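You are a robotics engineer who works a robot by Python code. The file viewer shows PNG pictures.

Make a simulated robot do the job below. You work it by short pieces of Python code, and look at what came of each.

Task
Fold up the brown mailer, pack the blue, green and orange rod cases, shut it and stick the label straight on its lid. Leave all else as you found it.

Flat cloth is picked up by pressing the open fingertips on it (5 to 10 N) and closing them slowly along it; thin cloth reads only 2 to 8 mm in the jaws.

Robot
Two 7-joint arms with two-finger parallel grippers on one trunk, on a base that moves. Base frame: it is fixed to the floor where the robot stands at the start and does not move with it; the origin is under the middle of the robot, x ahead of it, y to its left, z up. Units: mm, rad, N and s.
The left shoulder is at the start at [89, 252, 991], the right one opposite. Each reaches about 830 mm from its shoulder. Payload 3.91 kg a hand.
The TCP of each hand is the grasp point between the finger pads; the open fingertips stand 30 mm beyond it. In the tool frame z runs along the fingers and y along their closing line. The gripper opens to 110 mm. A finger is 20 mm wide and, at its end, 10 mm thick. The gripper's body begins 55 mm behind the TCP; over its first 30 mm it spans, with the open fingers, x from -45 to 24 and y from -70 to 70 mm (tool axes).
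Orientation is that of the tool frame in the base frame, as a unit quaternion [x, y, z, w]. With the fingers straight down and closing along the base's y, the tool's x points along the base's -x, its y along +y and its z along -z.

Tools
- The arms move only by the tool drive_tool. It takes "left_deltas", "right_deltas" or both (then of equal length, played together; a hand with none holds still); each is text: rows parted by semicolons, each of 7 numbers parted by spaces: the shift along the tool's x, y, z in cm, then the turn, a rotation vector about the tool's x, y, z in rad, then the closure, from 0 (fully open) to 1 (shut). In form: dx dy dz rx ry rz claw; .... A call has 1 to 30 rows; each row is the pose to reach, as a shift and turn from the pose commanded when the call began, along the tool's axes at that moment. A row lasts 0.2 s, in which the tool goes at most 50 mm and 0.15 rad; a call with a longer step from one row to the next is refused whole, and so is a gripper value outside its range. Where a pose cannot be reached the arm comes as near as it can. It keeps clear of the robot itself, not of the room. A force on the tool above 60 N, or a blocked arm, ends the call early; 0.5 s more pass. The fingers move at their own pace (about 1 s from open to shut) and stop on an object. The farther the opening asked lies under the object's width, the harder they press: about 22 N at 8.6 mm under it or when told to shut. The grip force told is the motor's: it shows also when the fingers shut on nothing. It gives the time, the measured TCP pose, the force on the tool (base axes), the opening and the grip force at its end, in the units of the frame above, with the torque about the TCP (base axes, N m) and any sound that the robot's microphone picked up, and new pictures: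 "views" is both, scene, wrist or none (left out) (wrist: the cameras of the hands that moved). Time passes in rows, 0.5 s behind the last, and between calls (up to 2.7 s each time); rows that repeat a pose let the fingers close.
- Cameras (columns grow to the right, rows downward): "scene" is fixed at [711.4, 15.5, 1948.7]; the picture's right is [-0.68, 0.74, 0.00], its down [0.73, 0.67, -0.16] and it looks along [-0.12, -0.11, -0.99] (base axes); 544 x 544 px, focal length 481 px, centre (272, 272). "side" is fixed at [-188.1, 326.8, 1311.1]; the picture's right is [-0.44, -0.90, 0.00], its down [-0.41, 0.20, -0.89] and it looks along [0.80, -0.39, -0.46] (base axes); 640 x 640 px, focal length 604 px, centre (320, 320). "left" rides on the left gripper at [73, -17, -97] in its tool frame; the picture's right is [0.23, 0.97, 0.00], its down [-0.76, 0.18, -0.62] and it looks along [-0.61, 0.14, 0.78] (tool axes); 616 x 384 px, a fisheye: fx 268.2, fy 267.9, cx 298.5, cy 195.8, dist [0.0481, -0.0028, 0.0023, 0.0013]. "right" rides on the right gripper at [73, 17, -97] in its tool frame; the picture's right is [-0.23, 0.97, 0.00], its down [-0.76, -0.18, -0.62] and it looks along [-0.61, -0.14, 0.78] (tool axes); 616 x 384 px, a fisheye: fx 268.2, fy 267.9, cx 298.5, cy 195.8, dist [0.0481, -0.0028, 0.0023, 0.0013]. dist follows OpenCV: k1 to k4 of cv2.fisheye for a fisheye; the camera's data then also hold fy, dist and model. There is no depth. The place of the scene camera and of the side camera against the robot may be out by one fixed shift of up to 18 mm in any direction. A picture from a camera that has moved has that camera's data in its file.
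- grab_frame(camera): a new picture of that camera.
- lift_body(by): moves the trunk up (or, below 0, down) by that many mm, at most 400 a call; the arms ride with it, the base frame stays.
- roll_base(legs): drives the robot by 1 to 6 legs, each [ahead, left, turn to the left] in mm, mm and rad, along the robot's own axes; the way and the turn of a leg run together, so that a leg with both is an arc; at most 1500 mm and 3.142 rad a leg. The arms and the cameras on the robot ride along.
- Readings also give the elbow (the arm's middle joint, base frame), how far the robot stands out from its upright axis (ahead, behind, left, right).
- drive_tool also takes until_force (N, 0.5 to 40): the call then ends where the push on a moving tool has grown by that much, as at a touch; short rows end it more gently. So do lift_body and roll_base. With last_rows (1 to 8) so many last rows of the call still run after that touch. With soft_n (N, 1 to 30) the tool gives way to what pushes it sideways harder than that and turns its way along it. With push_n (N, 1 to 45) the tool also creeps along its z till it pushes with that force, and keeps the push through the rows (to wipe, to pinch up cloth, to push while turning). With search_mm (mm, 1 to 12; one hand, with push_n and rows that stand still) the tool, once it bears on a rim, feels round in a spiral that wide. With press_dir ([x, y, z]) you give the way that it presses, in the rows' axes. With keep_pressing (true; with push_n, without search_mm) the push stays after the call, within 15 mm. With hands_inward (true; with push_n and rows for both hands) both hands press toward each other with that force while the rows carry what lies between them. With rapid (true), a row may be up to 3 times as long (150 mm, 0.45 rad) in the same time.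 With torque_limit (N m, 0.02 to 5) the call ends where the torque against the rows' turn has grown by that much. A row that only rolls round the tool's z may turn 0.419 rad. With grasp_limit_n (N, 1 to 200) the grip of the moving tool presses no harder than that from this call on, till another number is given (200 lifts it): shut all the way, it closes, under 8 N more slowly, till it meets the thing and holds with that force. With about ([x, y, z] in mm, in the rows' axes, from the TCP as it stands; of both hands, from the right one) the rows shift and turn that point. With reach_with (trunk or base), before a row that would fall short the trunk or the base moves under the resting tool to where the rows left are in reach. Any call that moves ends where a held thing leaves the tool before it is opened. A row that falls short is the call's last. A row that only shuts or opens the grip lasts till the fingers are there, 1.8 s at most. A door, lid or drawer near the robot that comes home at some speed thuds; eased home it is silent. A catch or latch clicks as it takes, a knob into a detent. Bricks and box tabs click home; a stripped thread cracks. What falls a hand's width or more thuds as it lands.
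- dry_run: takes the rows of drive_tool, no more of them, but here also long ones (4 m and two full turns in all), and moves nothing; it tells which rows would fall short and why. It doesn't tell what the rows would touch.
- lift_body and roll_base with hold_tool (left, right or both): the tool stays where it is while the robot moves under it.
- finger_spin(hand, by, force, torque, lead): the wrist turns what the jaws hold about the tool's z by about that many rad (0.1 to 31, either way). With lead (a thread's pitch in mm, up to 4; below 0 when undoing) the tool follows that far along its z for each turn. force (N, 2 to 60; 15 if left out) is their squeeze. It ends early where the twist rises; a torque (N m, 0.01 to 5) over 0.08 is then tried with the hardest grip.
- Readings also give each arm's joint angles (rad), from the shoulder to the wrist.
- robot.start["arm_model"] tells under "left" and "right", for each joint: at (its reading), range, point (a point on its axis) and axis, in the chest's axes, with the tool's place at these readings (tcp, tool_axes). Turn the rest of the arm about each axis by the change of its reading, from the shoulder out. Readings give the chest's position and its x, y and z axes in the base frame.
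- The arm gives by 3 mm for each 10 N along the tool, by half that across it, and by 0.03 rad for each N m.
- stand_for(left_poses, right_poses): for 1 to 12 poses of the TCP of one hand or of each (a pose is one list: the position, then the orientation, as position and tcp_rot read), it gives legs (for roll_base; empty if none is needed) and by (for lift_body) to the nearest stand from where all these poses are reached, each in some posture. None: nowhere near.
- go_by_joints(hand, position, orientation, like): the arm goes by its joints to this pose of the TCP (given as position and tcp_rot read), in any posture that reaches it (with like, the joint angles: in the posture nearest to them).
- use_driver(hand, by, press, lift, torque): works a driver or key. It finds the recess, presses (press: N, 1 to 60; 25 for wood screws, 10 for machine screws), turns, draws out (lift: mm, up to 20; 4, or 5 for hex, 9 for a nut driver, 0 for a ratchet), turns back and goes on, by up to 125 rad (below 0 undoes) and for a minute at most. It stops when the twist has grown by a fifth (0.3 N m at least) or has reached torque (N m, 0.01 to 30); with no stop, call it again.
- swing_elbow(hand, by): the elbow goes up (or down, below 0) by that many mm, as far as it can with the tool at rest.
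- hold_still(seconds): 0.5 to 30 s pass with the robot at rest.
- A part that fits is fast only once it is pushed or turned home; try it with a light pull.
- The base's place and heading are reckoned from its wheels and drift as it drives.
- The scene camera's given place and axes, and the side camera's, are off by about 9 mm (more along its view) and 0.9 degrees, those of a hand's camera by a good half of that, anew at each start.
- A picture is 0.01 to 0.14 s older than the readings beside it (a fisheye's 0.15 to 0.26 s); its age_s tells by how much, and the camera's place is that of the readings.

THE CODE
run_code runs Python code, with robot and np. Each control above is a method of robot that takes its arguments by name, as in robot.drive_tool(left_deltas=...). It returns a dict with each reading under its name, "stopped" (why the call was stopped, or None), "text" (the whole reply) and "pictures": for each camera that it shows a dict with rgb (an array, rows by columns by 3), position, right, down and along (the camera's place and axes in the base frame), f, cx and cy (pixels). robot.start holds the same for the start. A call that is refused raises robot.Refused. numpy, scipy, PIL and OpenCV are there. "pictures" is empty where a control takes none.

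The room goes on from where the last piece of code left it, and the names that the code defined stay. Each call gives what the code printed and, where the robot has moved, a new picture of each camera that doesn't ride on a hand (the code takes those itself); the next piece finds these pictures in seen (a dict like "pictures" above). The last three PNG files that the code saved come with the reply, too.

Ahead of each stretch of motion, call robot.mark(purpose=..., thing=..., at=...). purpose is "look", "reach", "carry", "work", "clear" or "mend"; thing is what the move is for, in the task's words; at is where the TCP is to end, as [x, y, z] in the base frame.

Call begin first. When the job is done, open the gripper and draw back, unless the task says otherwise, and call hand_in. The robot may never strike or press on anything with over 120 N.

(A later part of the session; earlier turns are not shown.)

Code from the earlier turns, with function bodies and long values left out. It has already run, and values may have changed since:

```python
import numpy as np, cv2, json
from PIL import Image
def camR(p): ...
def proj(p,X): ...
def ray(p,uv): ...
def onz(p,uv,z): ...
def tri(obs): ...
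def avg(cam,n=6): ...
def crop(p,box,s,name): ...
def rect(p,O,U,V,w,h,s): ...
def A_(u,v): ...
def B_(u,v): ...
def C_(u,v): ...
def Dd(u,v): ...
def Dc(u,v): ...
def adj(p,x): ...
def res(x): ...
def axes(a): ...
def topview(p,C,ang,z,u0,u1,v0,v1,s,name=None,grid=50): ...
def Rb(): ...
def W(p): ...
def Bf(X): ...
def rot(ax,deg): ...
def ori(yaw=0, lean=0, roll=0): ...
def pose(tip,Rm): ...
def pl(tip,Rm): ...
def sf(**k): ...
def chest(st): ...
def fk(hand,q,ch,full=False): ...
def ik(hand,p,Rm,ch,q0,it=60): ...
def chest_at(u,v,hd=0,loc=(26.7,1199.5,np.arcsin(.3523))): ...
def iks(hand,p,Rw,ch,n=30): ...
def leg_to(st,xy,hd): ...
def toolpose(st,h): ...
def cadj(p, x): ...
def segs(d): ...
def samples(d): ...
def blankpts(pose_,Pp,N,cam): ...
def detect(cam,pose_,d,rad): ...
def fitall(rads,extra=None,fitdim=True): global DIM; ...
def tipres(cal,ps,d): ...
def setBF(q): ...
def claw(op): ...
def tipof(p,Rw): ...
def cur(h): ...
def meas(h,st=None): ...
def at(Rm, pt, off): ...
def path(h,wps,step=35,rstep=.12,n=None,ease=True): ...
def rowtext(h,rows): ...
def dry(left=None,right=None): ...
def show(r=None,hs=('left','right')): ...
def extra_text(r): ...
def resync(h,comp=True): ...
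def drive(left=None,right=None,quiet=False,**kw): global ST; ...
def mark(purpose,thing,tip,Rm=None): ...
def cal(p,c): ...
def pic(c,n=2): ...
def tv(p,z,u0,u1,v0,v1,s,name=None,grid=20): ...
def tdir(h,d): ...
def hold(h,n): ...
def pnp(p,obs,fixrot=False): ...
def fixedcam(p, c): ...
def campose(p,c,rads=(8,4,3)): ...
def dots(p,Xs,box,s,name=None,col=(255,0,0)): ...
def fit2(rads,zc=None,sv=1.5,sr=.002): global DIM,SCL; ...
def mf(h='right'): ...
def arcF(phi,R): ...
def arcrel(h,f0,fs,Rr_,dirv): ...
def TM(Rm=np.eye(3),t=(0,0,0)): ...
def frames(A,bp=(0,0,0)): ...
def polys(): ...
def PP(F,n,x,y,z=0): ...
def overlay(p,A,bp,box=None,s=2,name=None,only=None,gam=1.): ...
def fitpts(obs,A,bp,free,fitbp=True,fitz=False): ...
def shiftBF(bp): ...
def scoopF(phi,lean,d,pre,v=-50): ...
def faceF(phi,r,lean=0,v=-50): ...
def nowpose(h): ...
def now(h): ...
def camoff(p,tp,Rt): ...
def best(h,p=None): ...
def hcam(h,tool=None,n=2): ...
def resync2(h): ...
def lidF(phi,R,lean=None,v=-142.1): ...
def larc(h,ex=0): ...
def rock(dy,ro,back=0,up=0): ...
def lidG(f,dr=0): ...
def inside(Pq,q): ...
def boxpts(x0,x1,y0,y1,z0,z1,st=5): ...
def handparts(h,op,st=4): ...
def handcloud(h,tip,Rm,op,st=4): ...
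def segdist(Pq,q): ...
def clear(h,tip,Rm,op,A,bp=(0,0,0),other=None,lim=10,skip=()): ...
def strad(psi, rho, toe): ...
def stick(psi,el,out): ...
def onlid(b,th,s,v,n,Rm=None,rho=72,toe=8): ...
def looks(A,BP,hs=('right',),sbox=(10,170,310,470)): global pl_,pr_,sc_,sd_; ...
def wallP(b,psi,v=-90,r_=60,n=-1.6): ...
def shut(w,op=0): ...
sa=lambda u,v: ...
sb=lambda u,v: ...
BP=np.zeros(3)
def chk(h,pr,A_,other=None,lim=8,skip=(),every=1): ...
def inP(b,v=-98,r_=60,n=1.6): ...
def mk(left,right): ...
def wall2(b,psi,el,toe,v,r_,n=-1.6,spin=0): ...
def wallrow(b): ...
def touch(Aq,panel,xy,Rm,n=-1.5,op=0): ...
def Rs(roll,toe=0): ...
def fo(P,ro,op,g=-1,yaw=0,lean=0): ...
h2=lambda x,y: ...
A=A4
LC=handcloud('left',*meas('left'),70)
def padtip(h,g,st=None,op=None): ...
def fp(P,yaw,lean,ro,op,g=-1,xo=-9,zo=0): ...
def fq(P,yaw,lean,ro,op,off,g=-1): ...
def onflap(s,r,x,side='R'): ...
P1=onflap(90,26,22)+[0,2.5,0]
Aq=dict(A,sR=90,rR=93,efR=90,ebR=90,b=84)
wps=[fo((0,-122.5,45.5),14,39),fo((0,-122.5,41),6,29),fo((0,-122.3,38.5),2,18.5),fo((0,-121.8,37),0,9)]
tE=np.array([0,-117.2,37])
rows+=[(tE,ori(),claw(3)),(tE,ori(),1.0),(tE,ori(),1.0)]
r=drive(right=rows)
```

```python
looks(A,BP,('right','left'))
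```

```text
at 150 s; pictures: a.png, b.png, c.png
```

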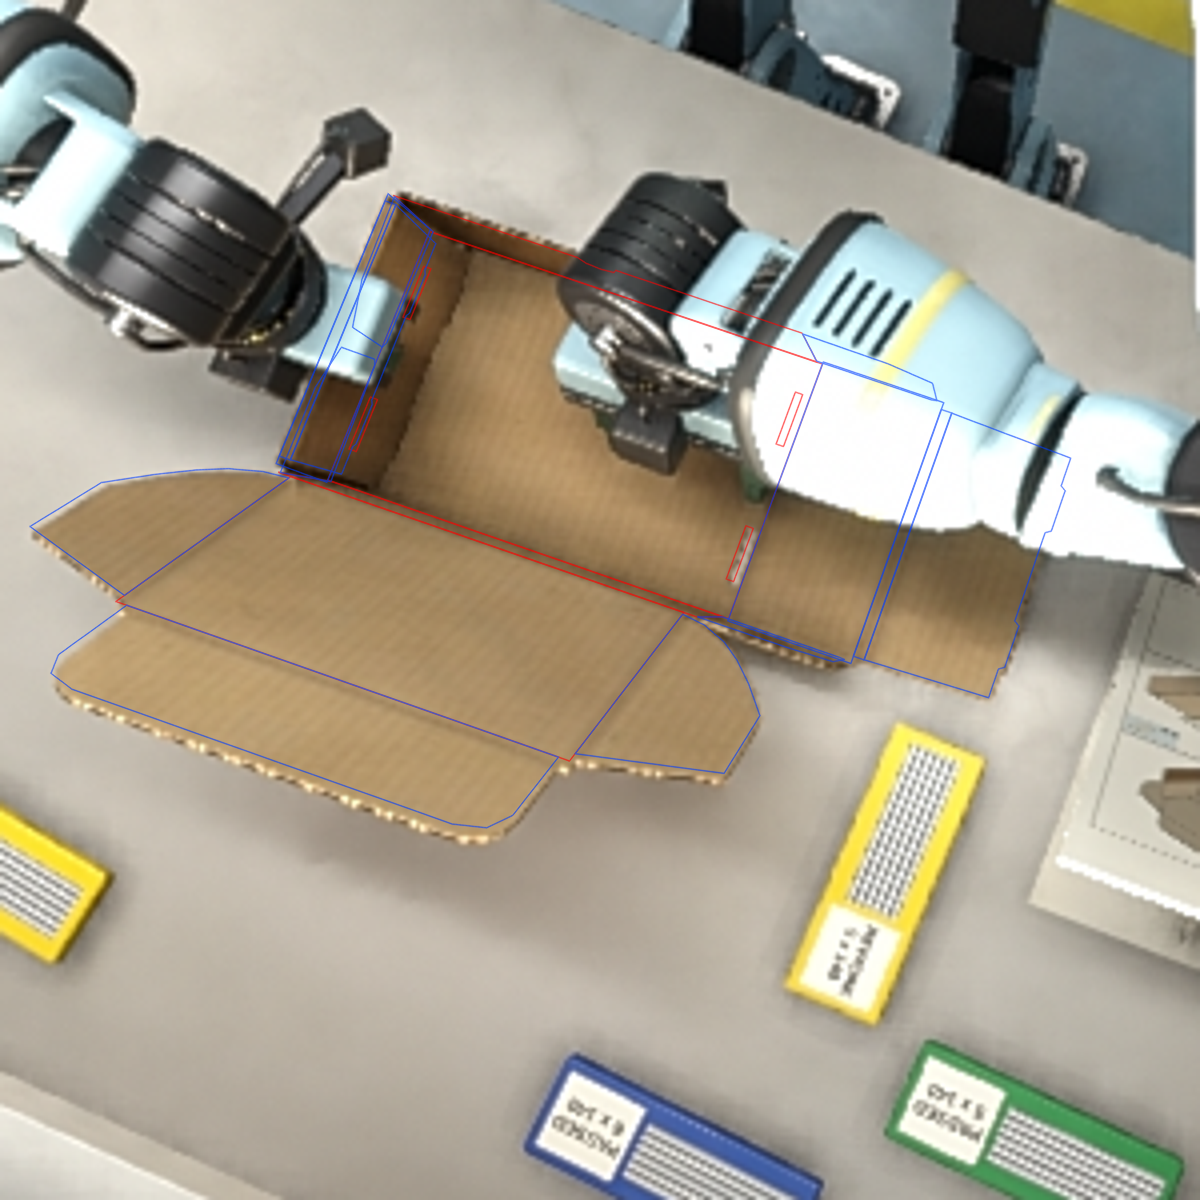

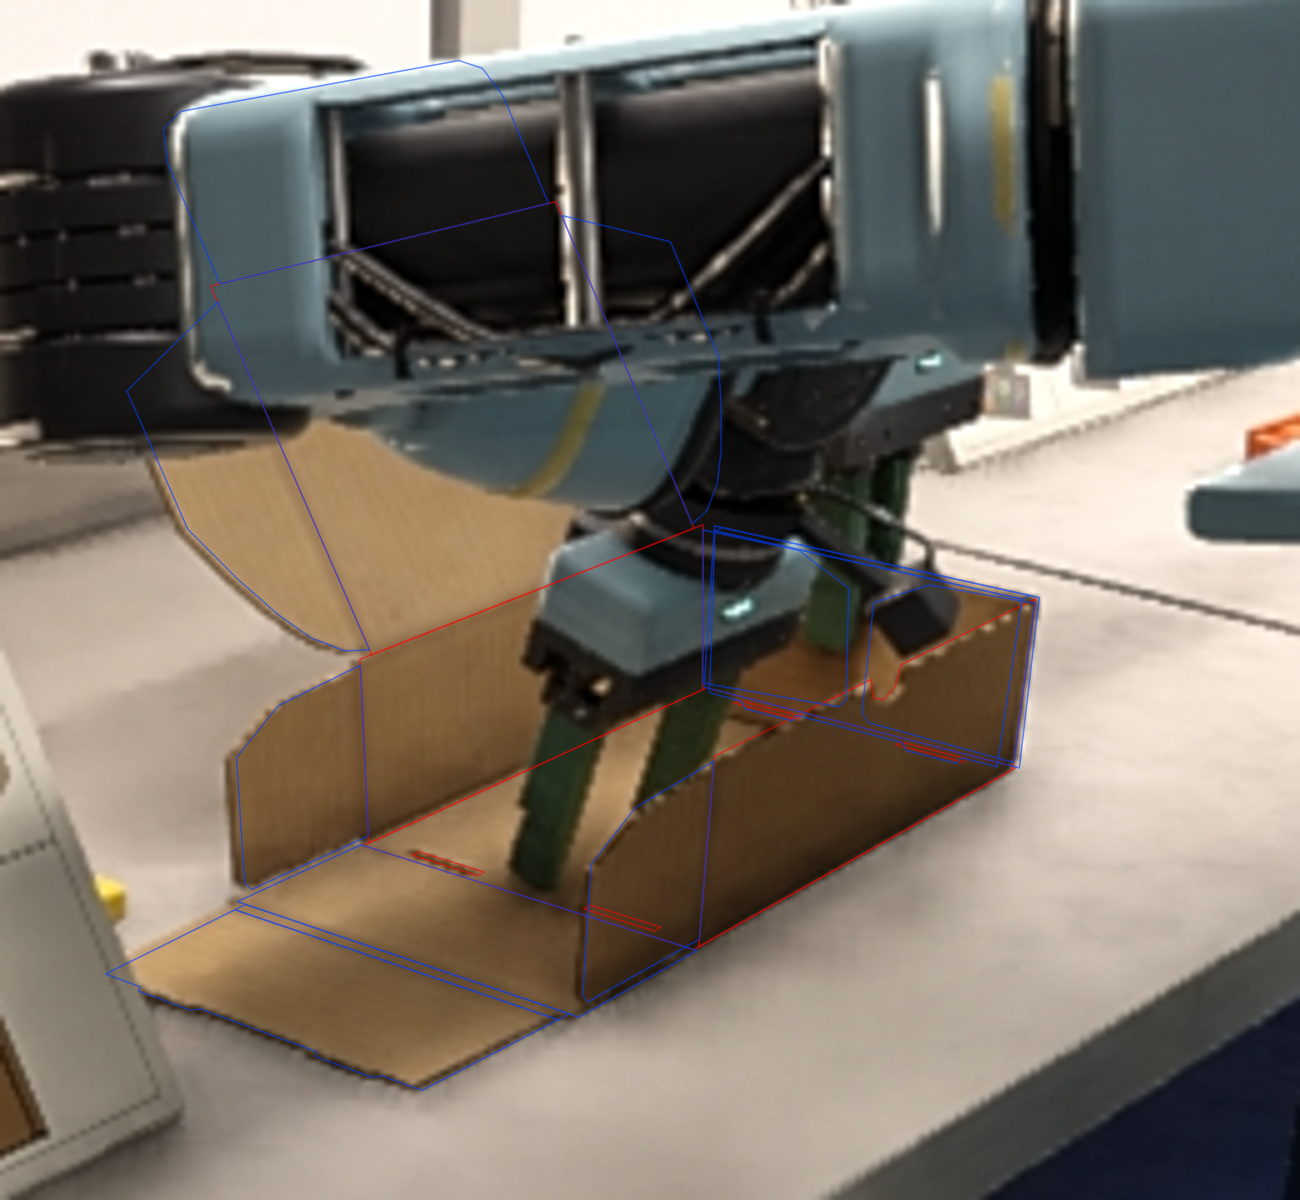

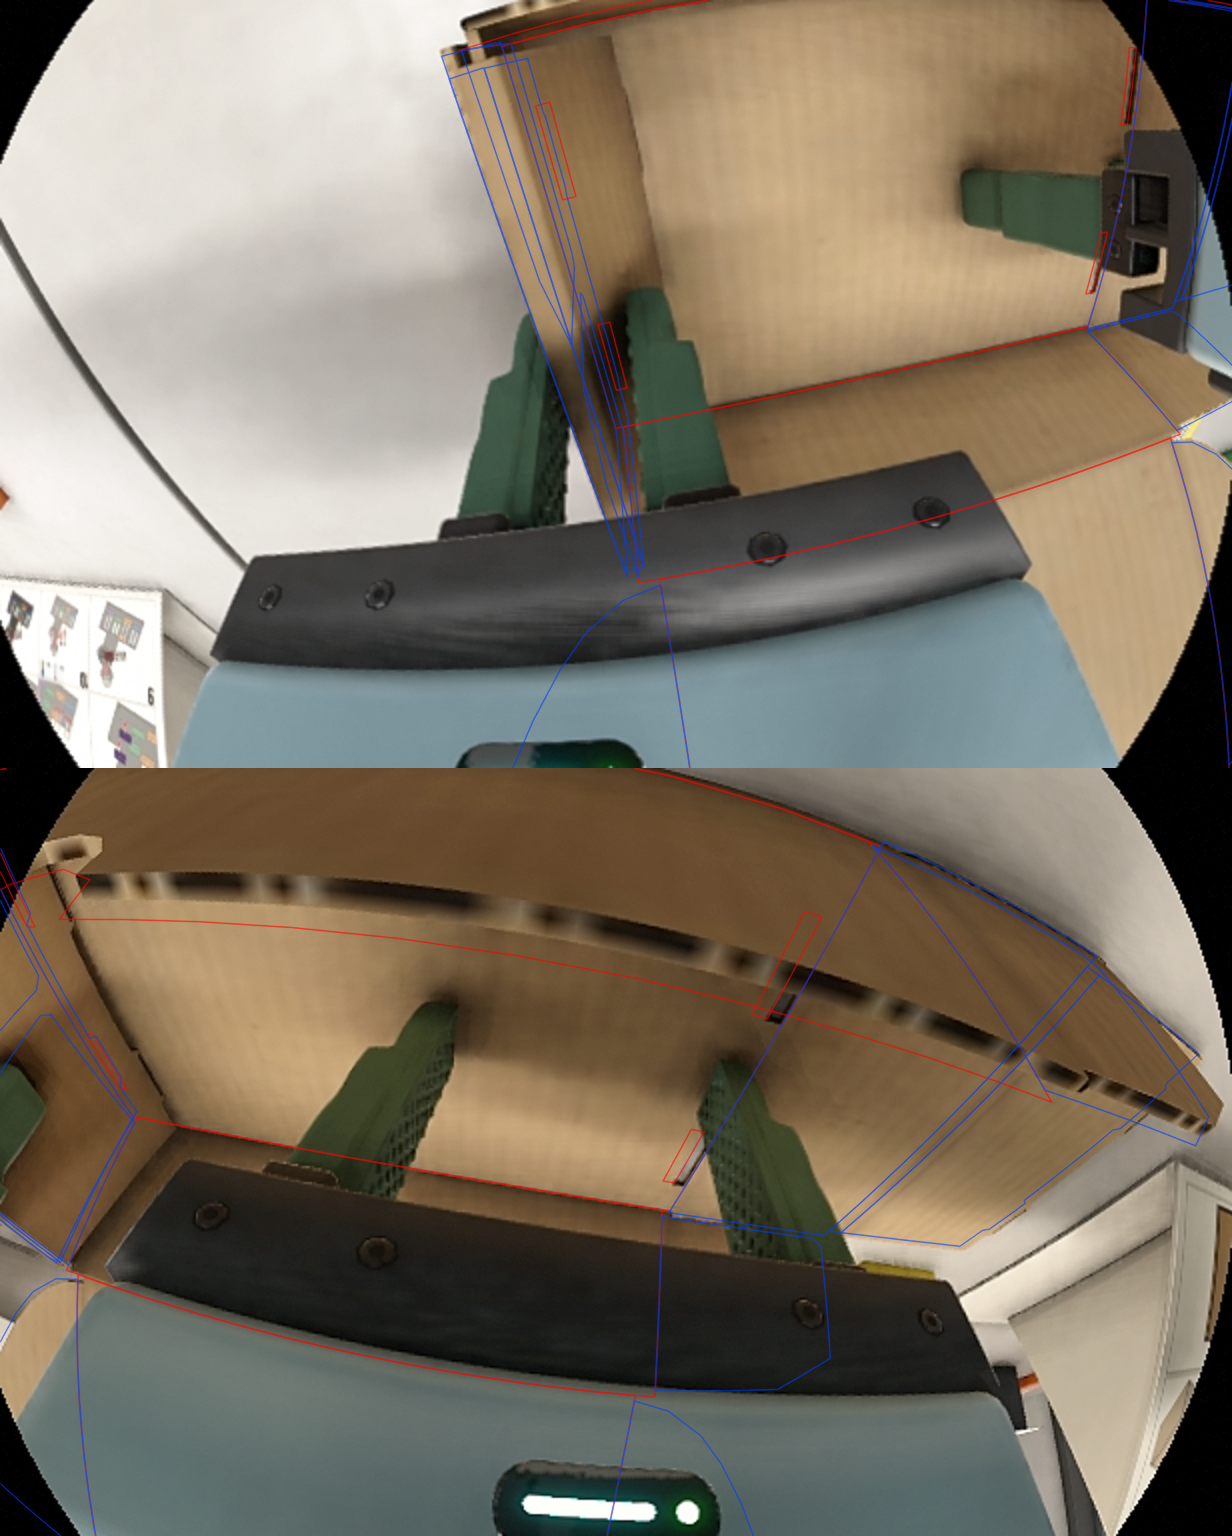

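```python
tE=np.array([0,-117.2,45.]); rows=[(tE-[0,0,4],ori(),1.0),(tE,ori(),1.0)]
mark('work','mailer right inner wall',tE,ori())
r=drive(right=rows+[rows[-1]]*2); mf('right')
```

```text
>> right joints allow a turn about the tool's z of: [1.571, -4.363]
L tip [-0.4 70.3  4.2] cmd [-0.4 69.1 -6.6] dR [-0.2 -0.7  1.2] F [ 2.2 -0.7 32.5] T [ 0.24 -0.02  0.34] op 70.0 g 0.0 q [ 1.76  0.5  -1.78  2.13  1.01 -1.44  1.73]
R tip [   1.  -112.8   42.3] cmd [   0.  -117.2   45. ] dR [ 1.2 -0.3 -0.1] F [-1.7 11.6 -7. ] T [ 0.59 -0.09 -0.19] op 18.3 g 20.5 q [ 1.75  0.56 -1.58  1.96  1.39 -1.51  1.37]
mean F [-0.97 11.52 -5.31]
at 151 s; pictures: scene, side
```

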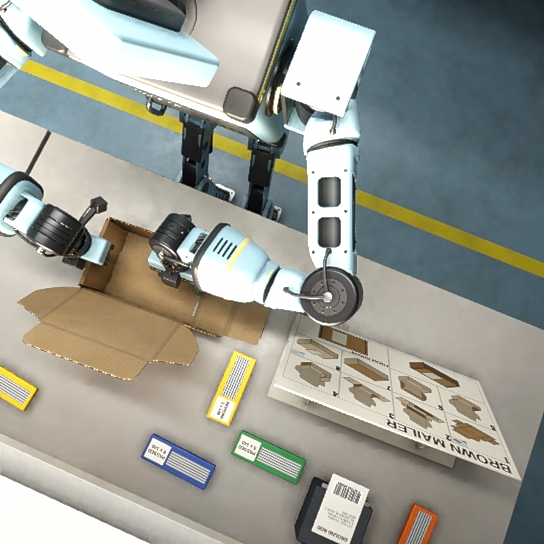

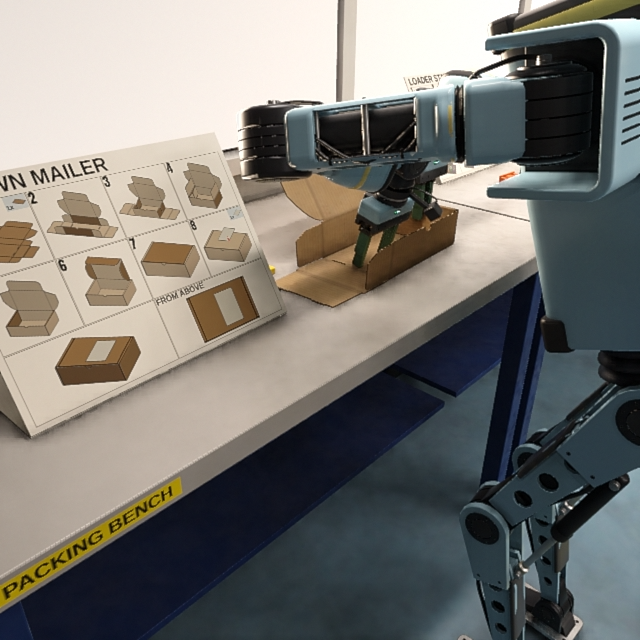

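```python
pl_=hcam('left',n=6); pr_=hcam('right',n=6); sd_=fixedcam(avg('side',6),'side')
def gcrop(p,box,s,name=None,gam=.6):
    im=np.array(Image.fromarray(p['rgb']).crop(box).resize(((box[2]-box[0])*s,(box[3]-box[1])*s),Image.LANCZOS)); im=(255*(im/255.)**gam).astype(np.uint8)
    if name: Image.fromarray(im).save(name)
    return im
gcrop(pl_,(0,20,130,270),5,'a.png'); gcrop(pr_,(200,0,380,270),5,'b.png'); gcrop(sd_,(380,190,470,260),12,'c.png');
```

```text
at 151 s; pictures: a.png, b.png, c.png
```

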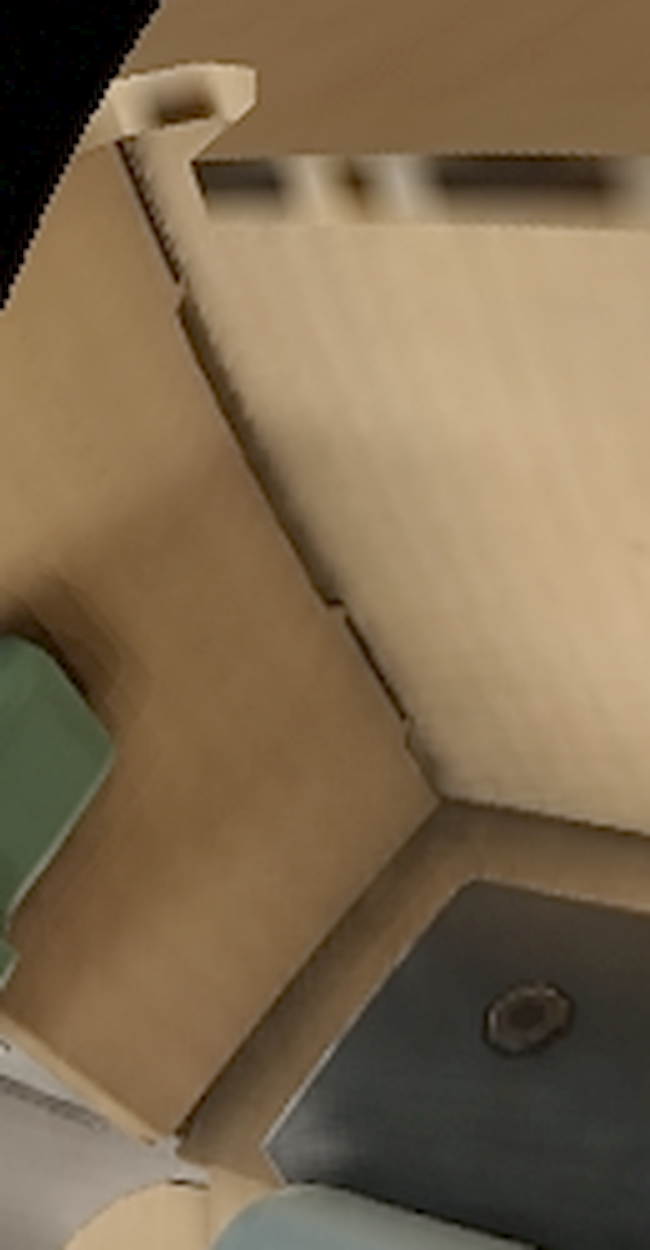

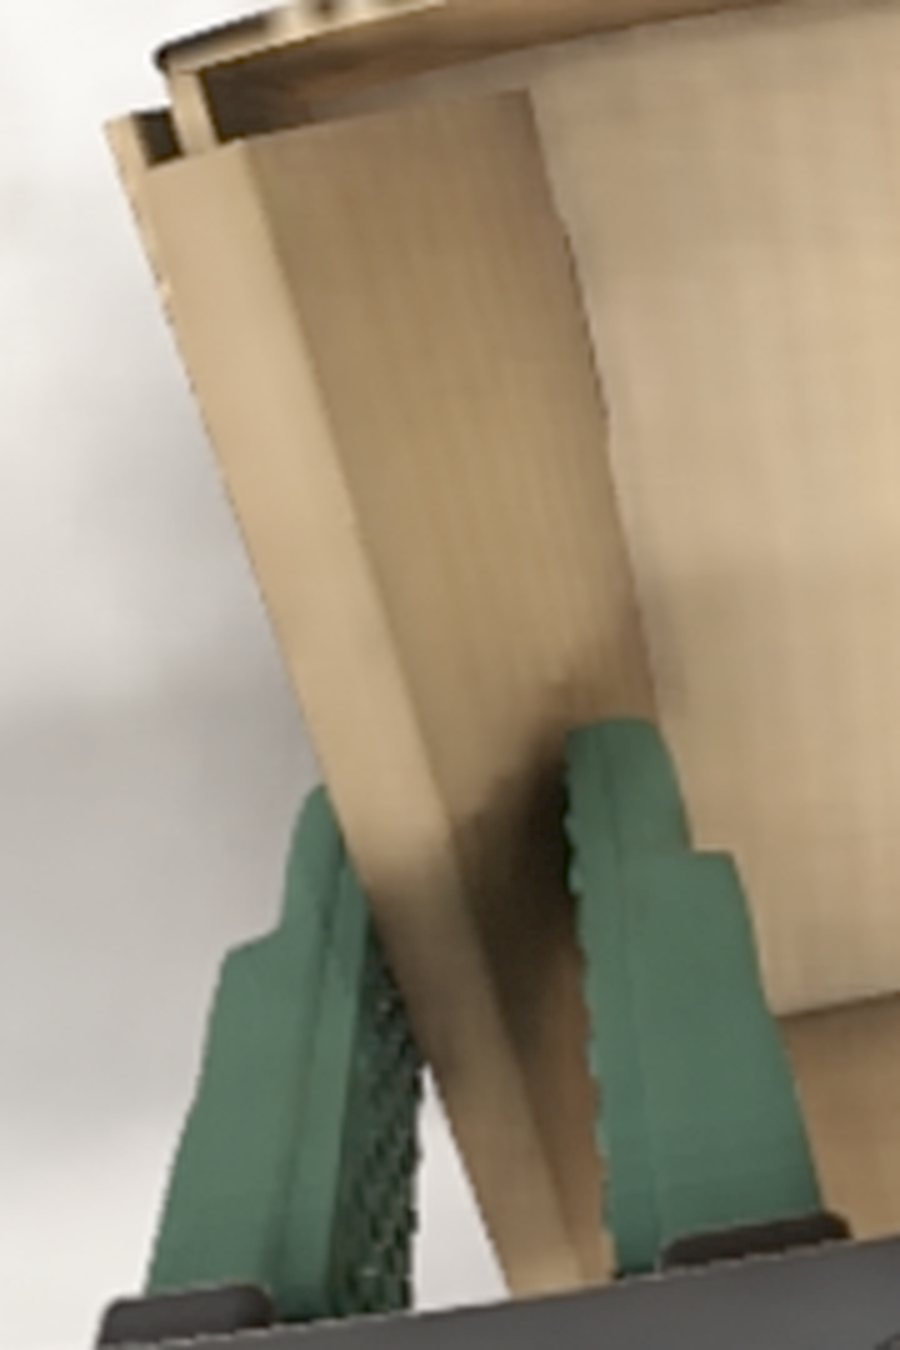

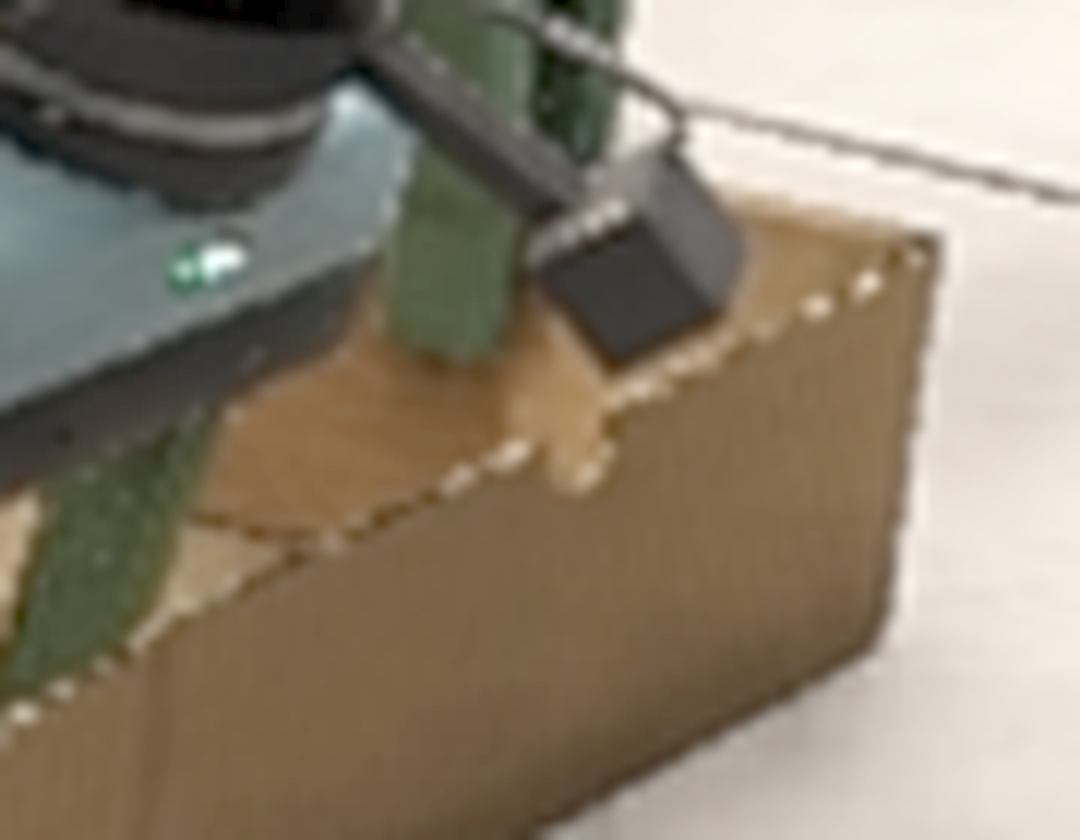

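```python
R0_=ori()
rows=[(np.array([0,-110,43.]),R0_,claw(28)),(np.array([0,-106.5,38.]),R0_,claw(36)),(np.array([0,-106,27.]),R0_,claw(36)),(np.array([0,-106,16.]),R0_,claw(36)),(np.array([0,-107,10.]),R0_,claw(36)),
      (np.array([0,-112,9.]),R0_,claw(22)),(np.array([0,-116,9.]),R0_,claw(8)),(np.array([0,-117.5,9.]),R0_,1.0)]
mark('work','mailer right inner wall',rows[-1][0],R0_)
r=drive(right=rows+[rows[-1]]*2); mf('right')
```

```text
>> right joints allow a turn about the tool's z of: [1.92, -4.363]
L tip [-0.4 70.2  4.2] cmd [-0.4 69.1 -6.6] dR [-0.3 -0.8  1.3] F [ 3.3 -1.9 36.4] T [ 0.22 -0.1   0.32] op 70.0 g 0.1 q [ 1.76  0.5  -1.78  2.13  1.   -1.44  1.73]
R tip [   0.8 -111.6   11.3] cmd [   0.  -117.5    9. ] dR [1.4 0.  0.1] F [-1.3  8.6  8.8] T [ 0.6   0.15 -0.15] op 17.5 g 18.3 q [ 1.7   0.55 -1.62  1.93  1.34 -1.46  1.35]
mean F [-0.77 10.03  9.47]
at 153 s; pictures: scene, side
```

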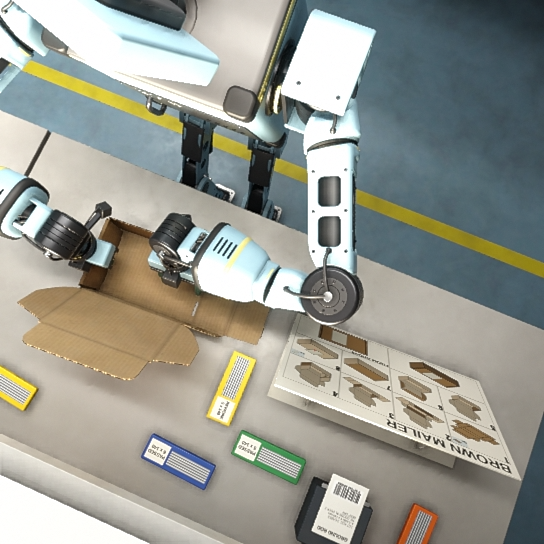

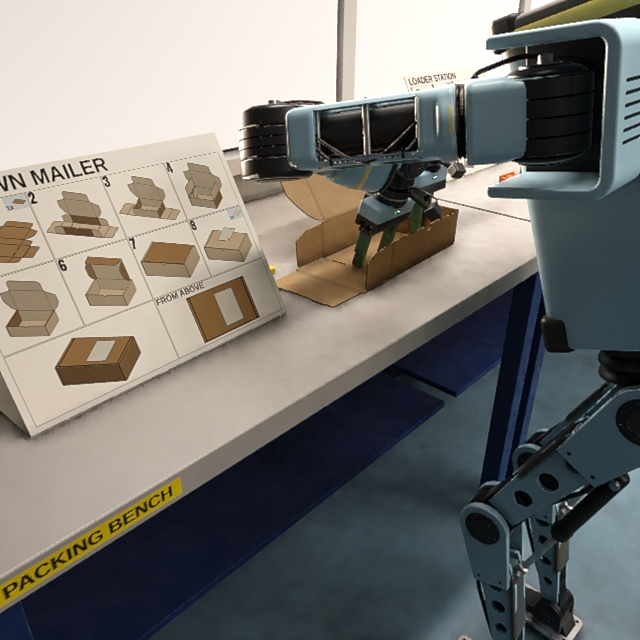

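```python
pl_=hcam('left',n=6); pr_=hcam('right',n=6); sc_=fixedcam(avg('scene',4),'scene')
gcrop(pl_,(0,20,130,270),5,'a.png'); gcrop(pr_,(150,0,400,270),5,'b.png'); overlay(sc_,A,(0,-2.5,0),(60,205,150,305),12,'c.png',only=('base','f','b','sL','rL'));
```

```text
at 153 s; pictures: a.png, b.png, c.png
```

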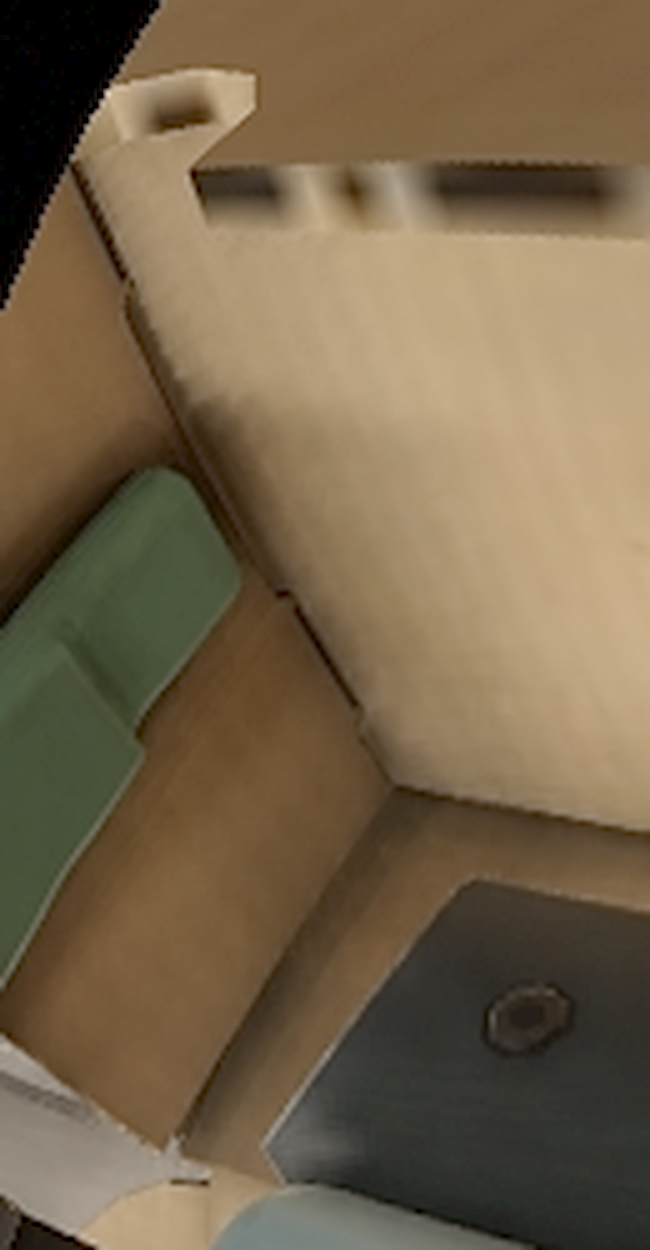

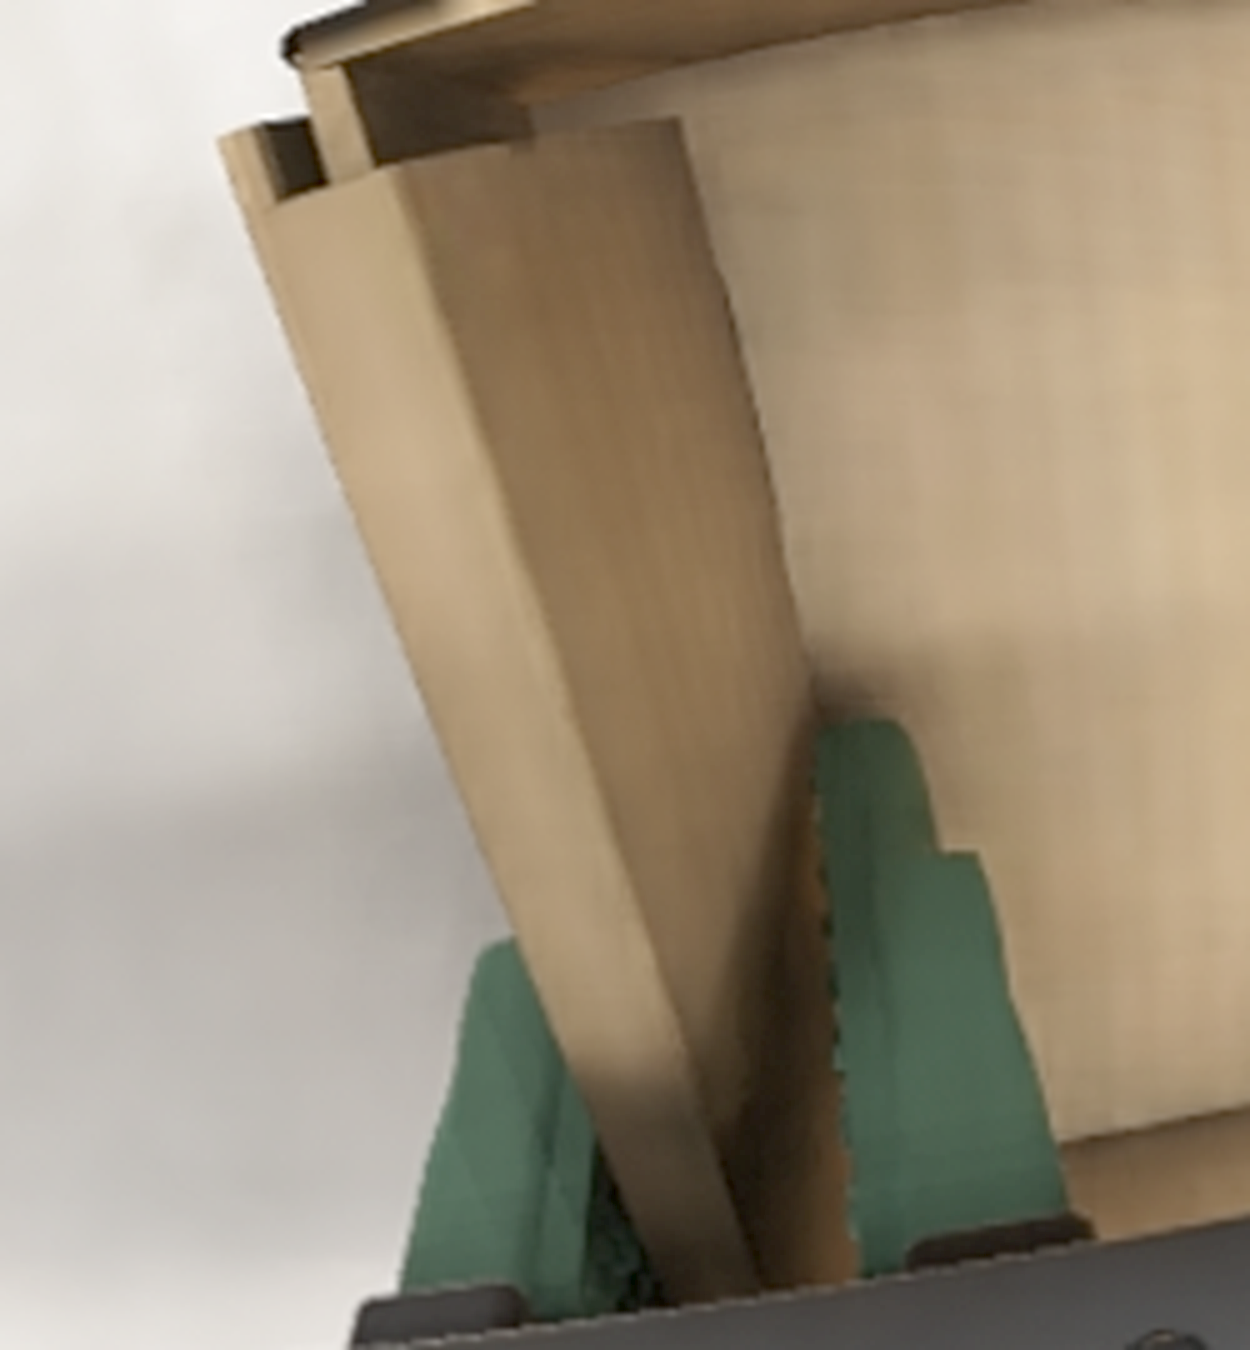

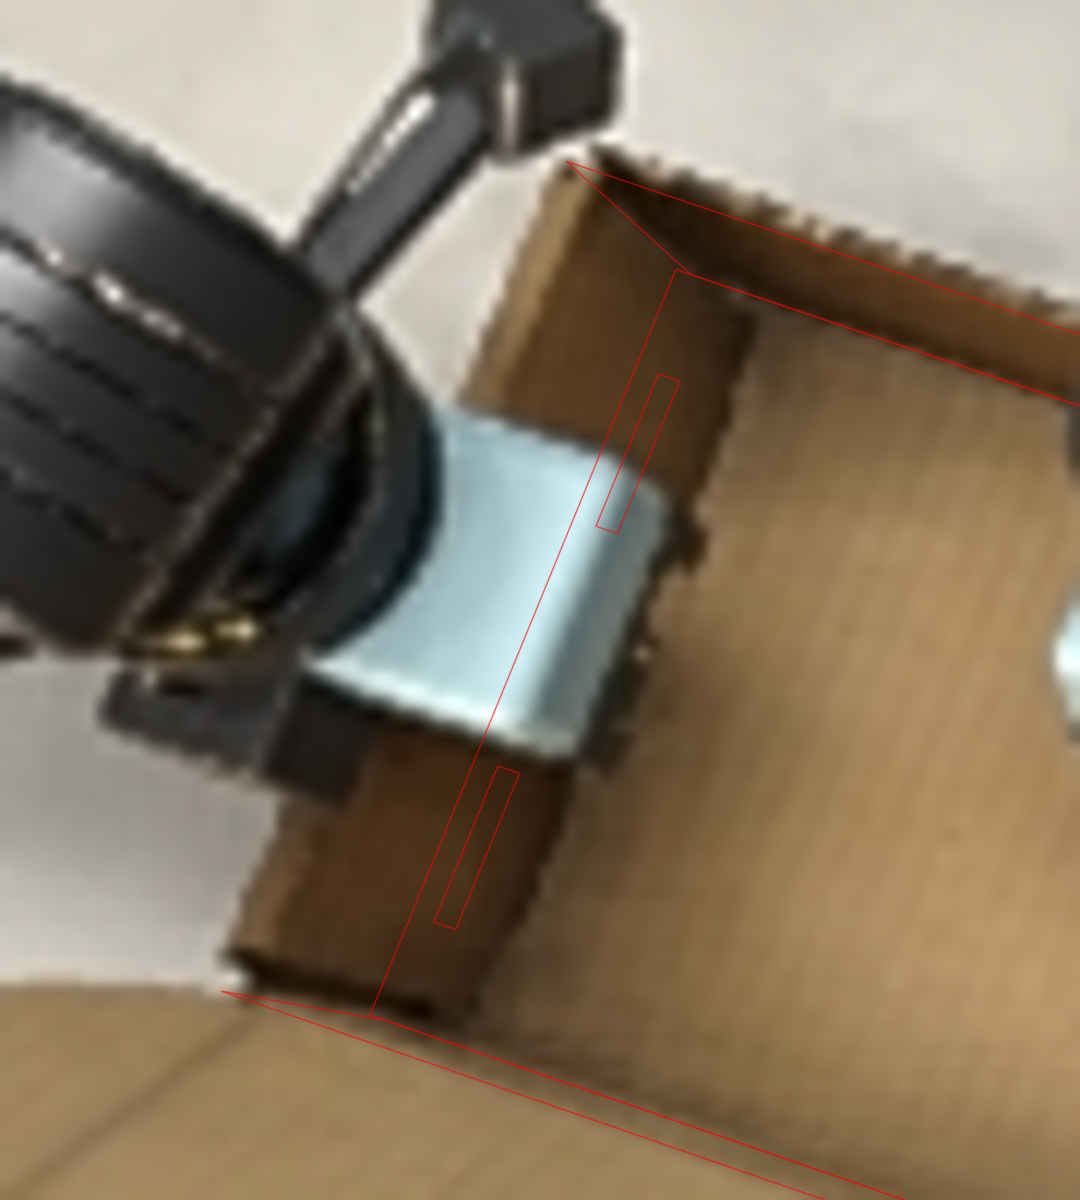

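```python
rows=[(np.array([0,-118.5,11.5]),R0_,1.0),(np.array([0,-120.5,13.5]),R0_,1.0)]
mark('work','mailer right inner wall',rows[-1][0],R0_)
r=drive(right=rows+[rows[-1]]*2); mf('right')
```

```text
>> right joints allow a turn about the tool's z of: [1.92, -4.363]
L tip [-0.5 70.1  4.2] cmd [-0.4 69.1 -6.6] dR [-0.2 -0.7  1.3] F [ 2.7 -2.7 35.7] T [ 0.23 -0.06  0.29] op 70.0 g 0.0 q [ 1.76  0.5  -1.78  2.13  1.   -1.44  1.73]
R tip [   3.1 -116.4   13. ] cmd [  -0.  -120.5   13.5] dR [ 0.1  0.1 -0.1] F [ 1.  11.2 -0.7] T [-0.08  0.28 -0.09] op 8.8 g 21.7 q [ 1.71  0.55 -1.62  1.94  1.34 -1.48  1.36]
mean F [ 0.68 10.61  0.45]
at 154 s; pictures: scene, side
```

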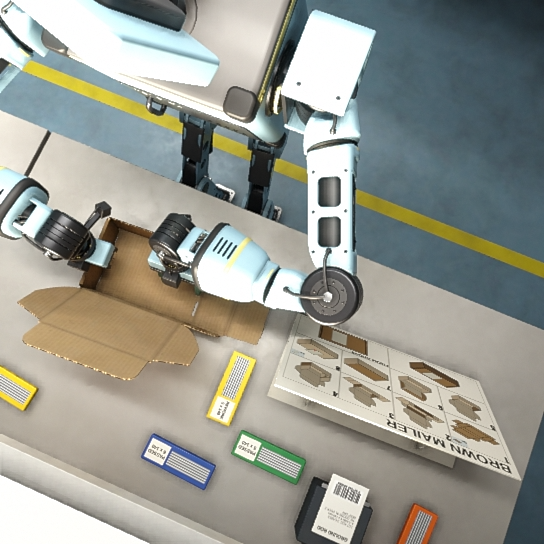

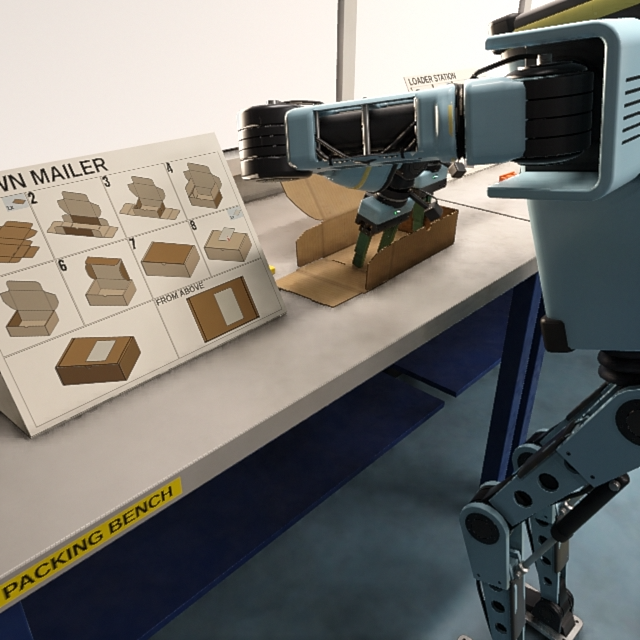

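```python
print([l for l in r['text'].split('\n') if not l.startswith(('left','right','chest'))]); print([k for k in r.keys() if not k.startswith(('left','right'))])
pl_=hcam('left',n=6); pr_=hcam('right',n=6); sc_=fixedcam(avg('scene',4),'scene')
gcrop(pl_,(0,20,130,270),5,'a.png'); gcrop(pr_,(150,0,400,270),5,'b.png'); overlay(sc_,A,(0,-2.5,0),(60,205,150,305),12,'c.png',only=('base','f','b','sL','rL'));
```

```text
['clock: 154.2', 'trunk travel left (down, up): [-451.0, 63.0]', 'robot x, y, heading: [381.3, -471.8, 0.388]', 'stands out: [463.0, 280.0, 452.0, 461.0]']
['stopped', 'text', 'clock', 'trunk travel left (down, up)', 'robot x, y, heading', 'stands out', 'chest position', 'chest axes', 'pictures']
at 154 s; pictures: a.png, b.png, c.png
```

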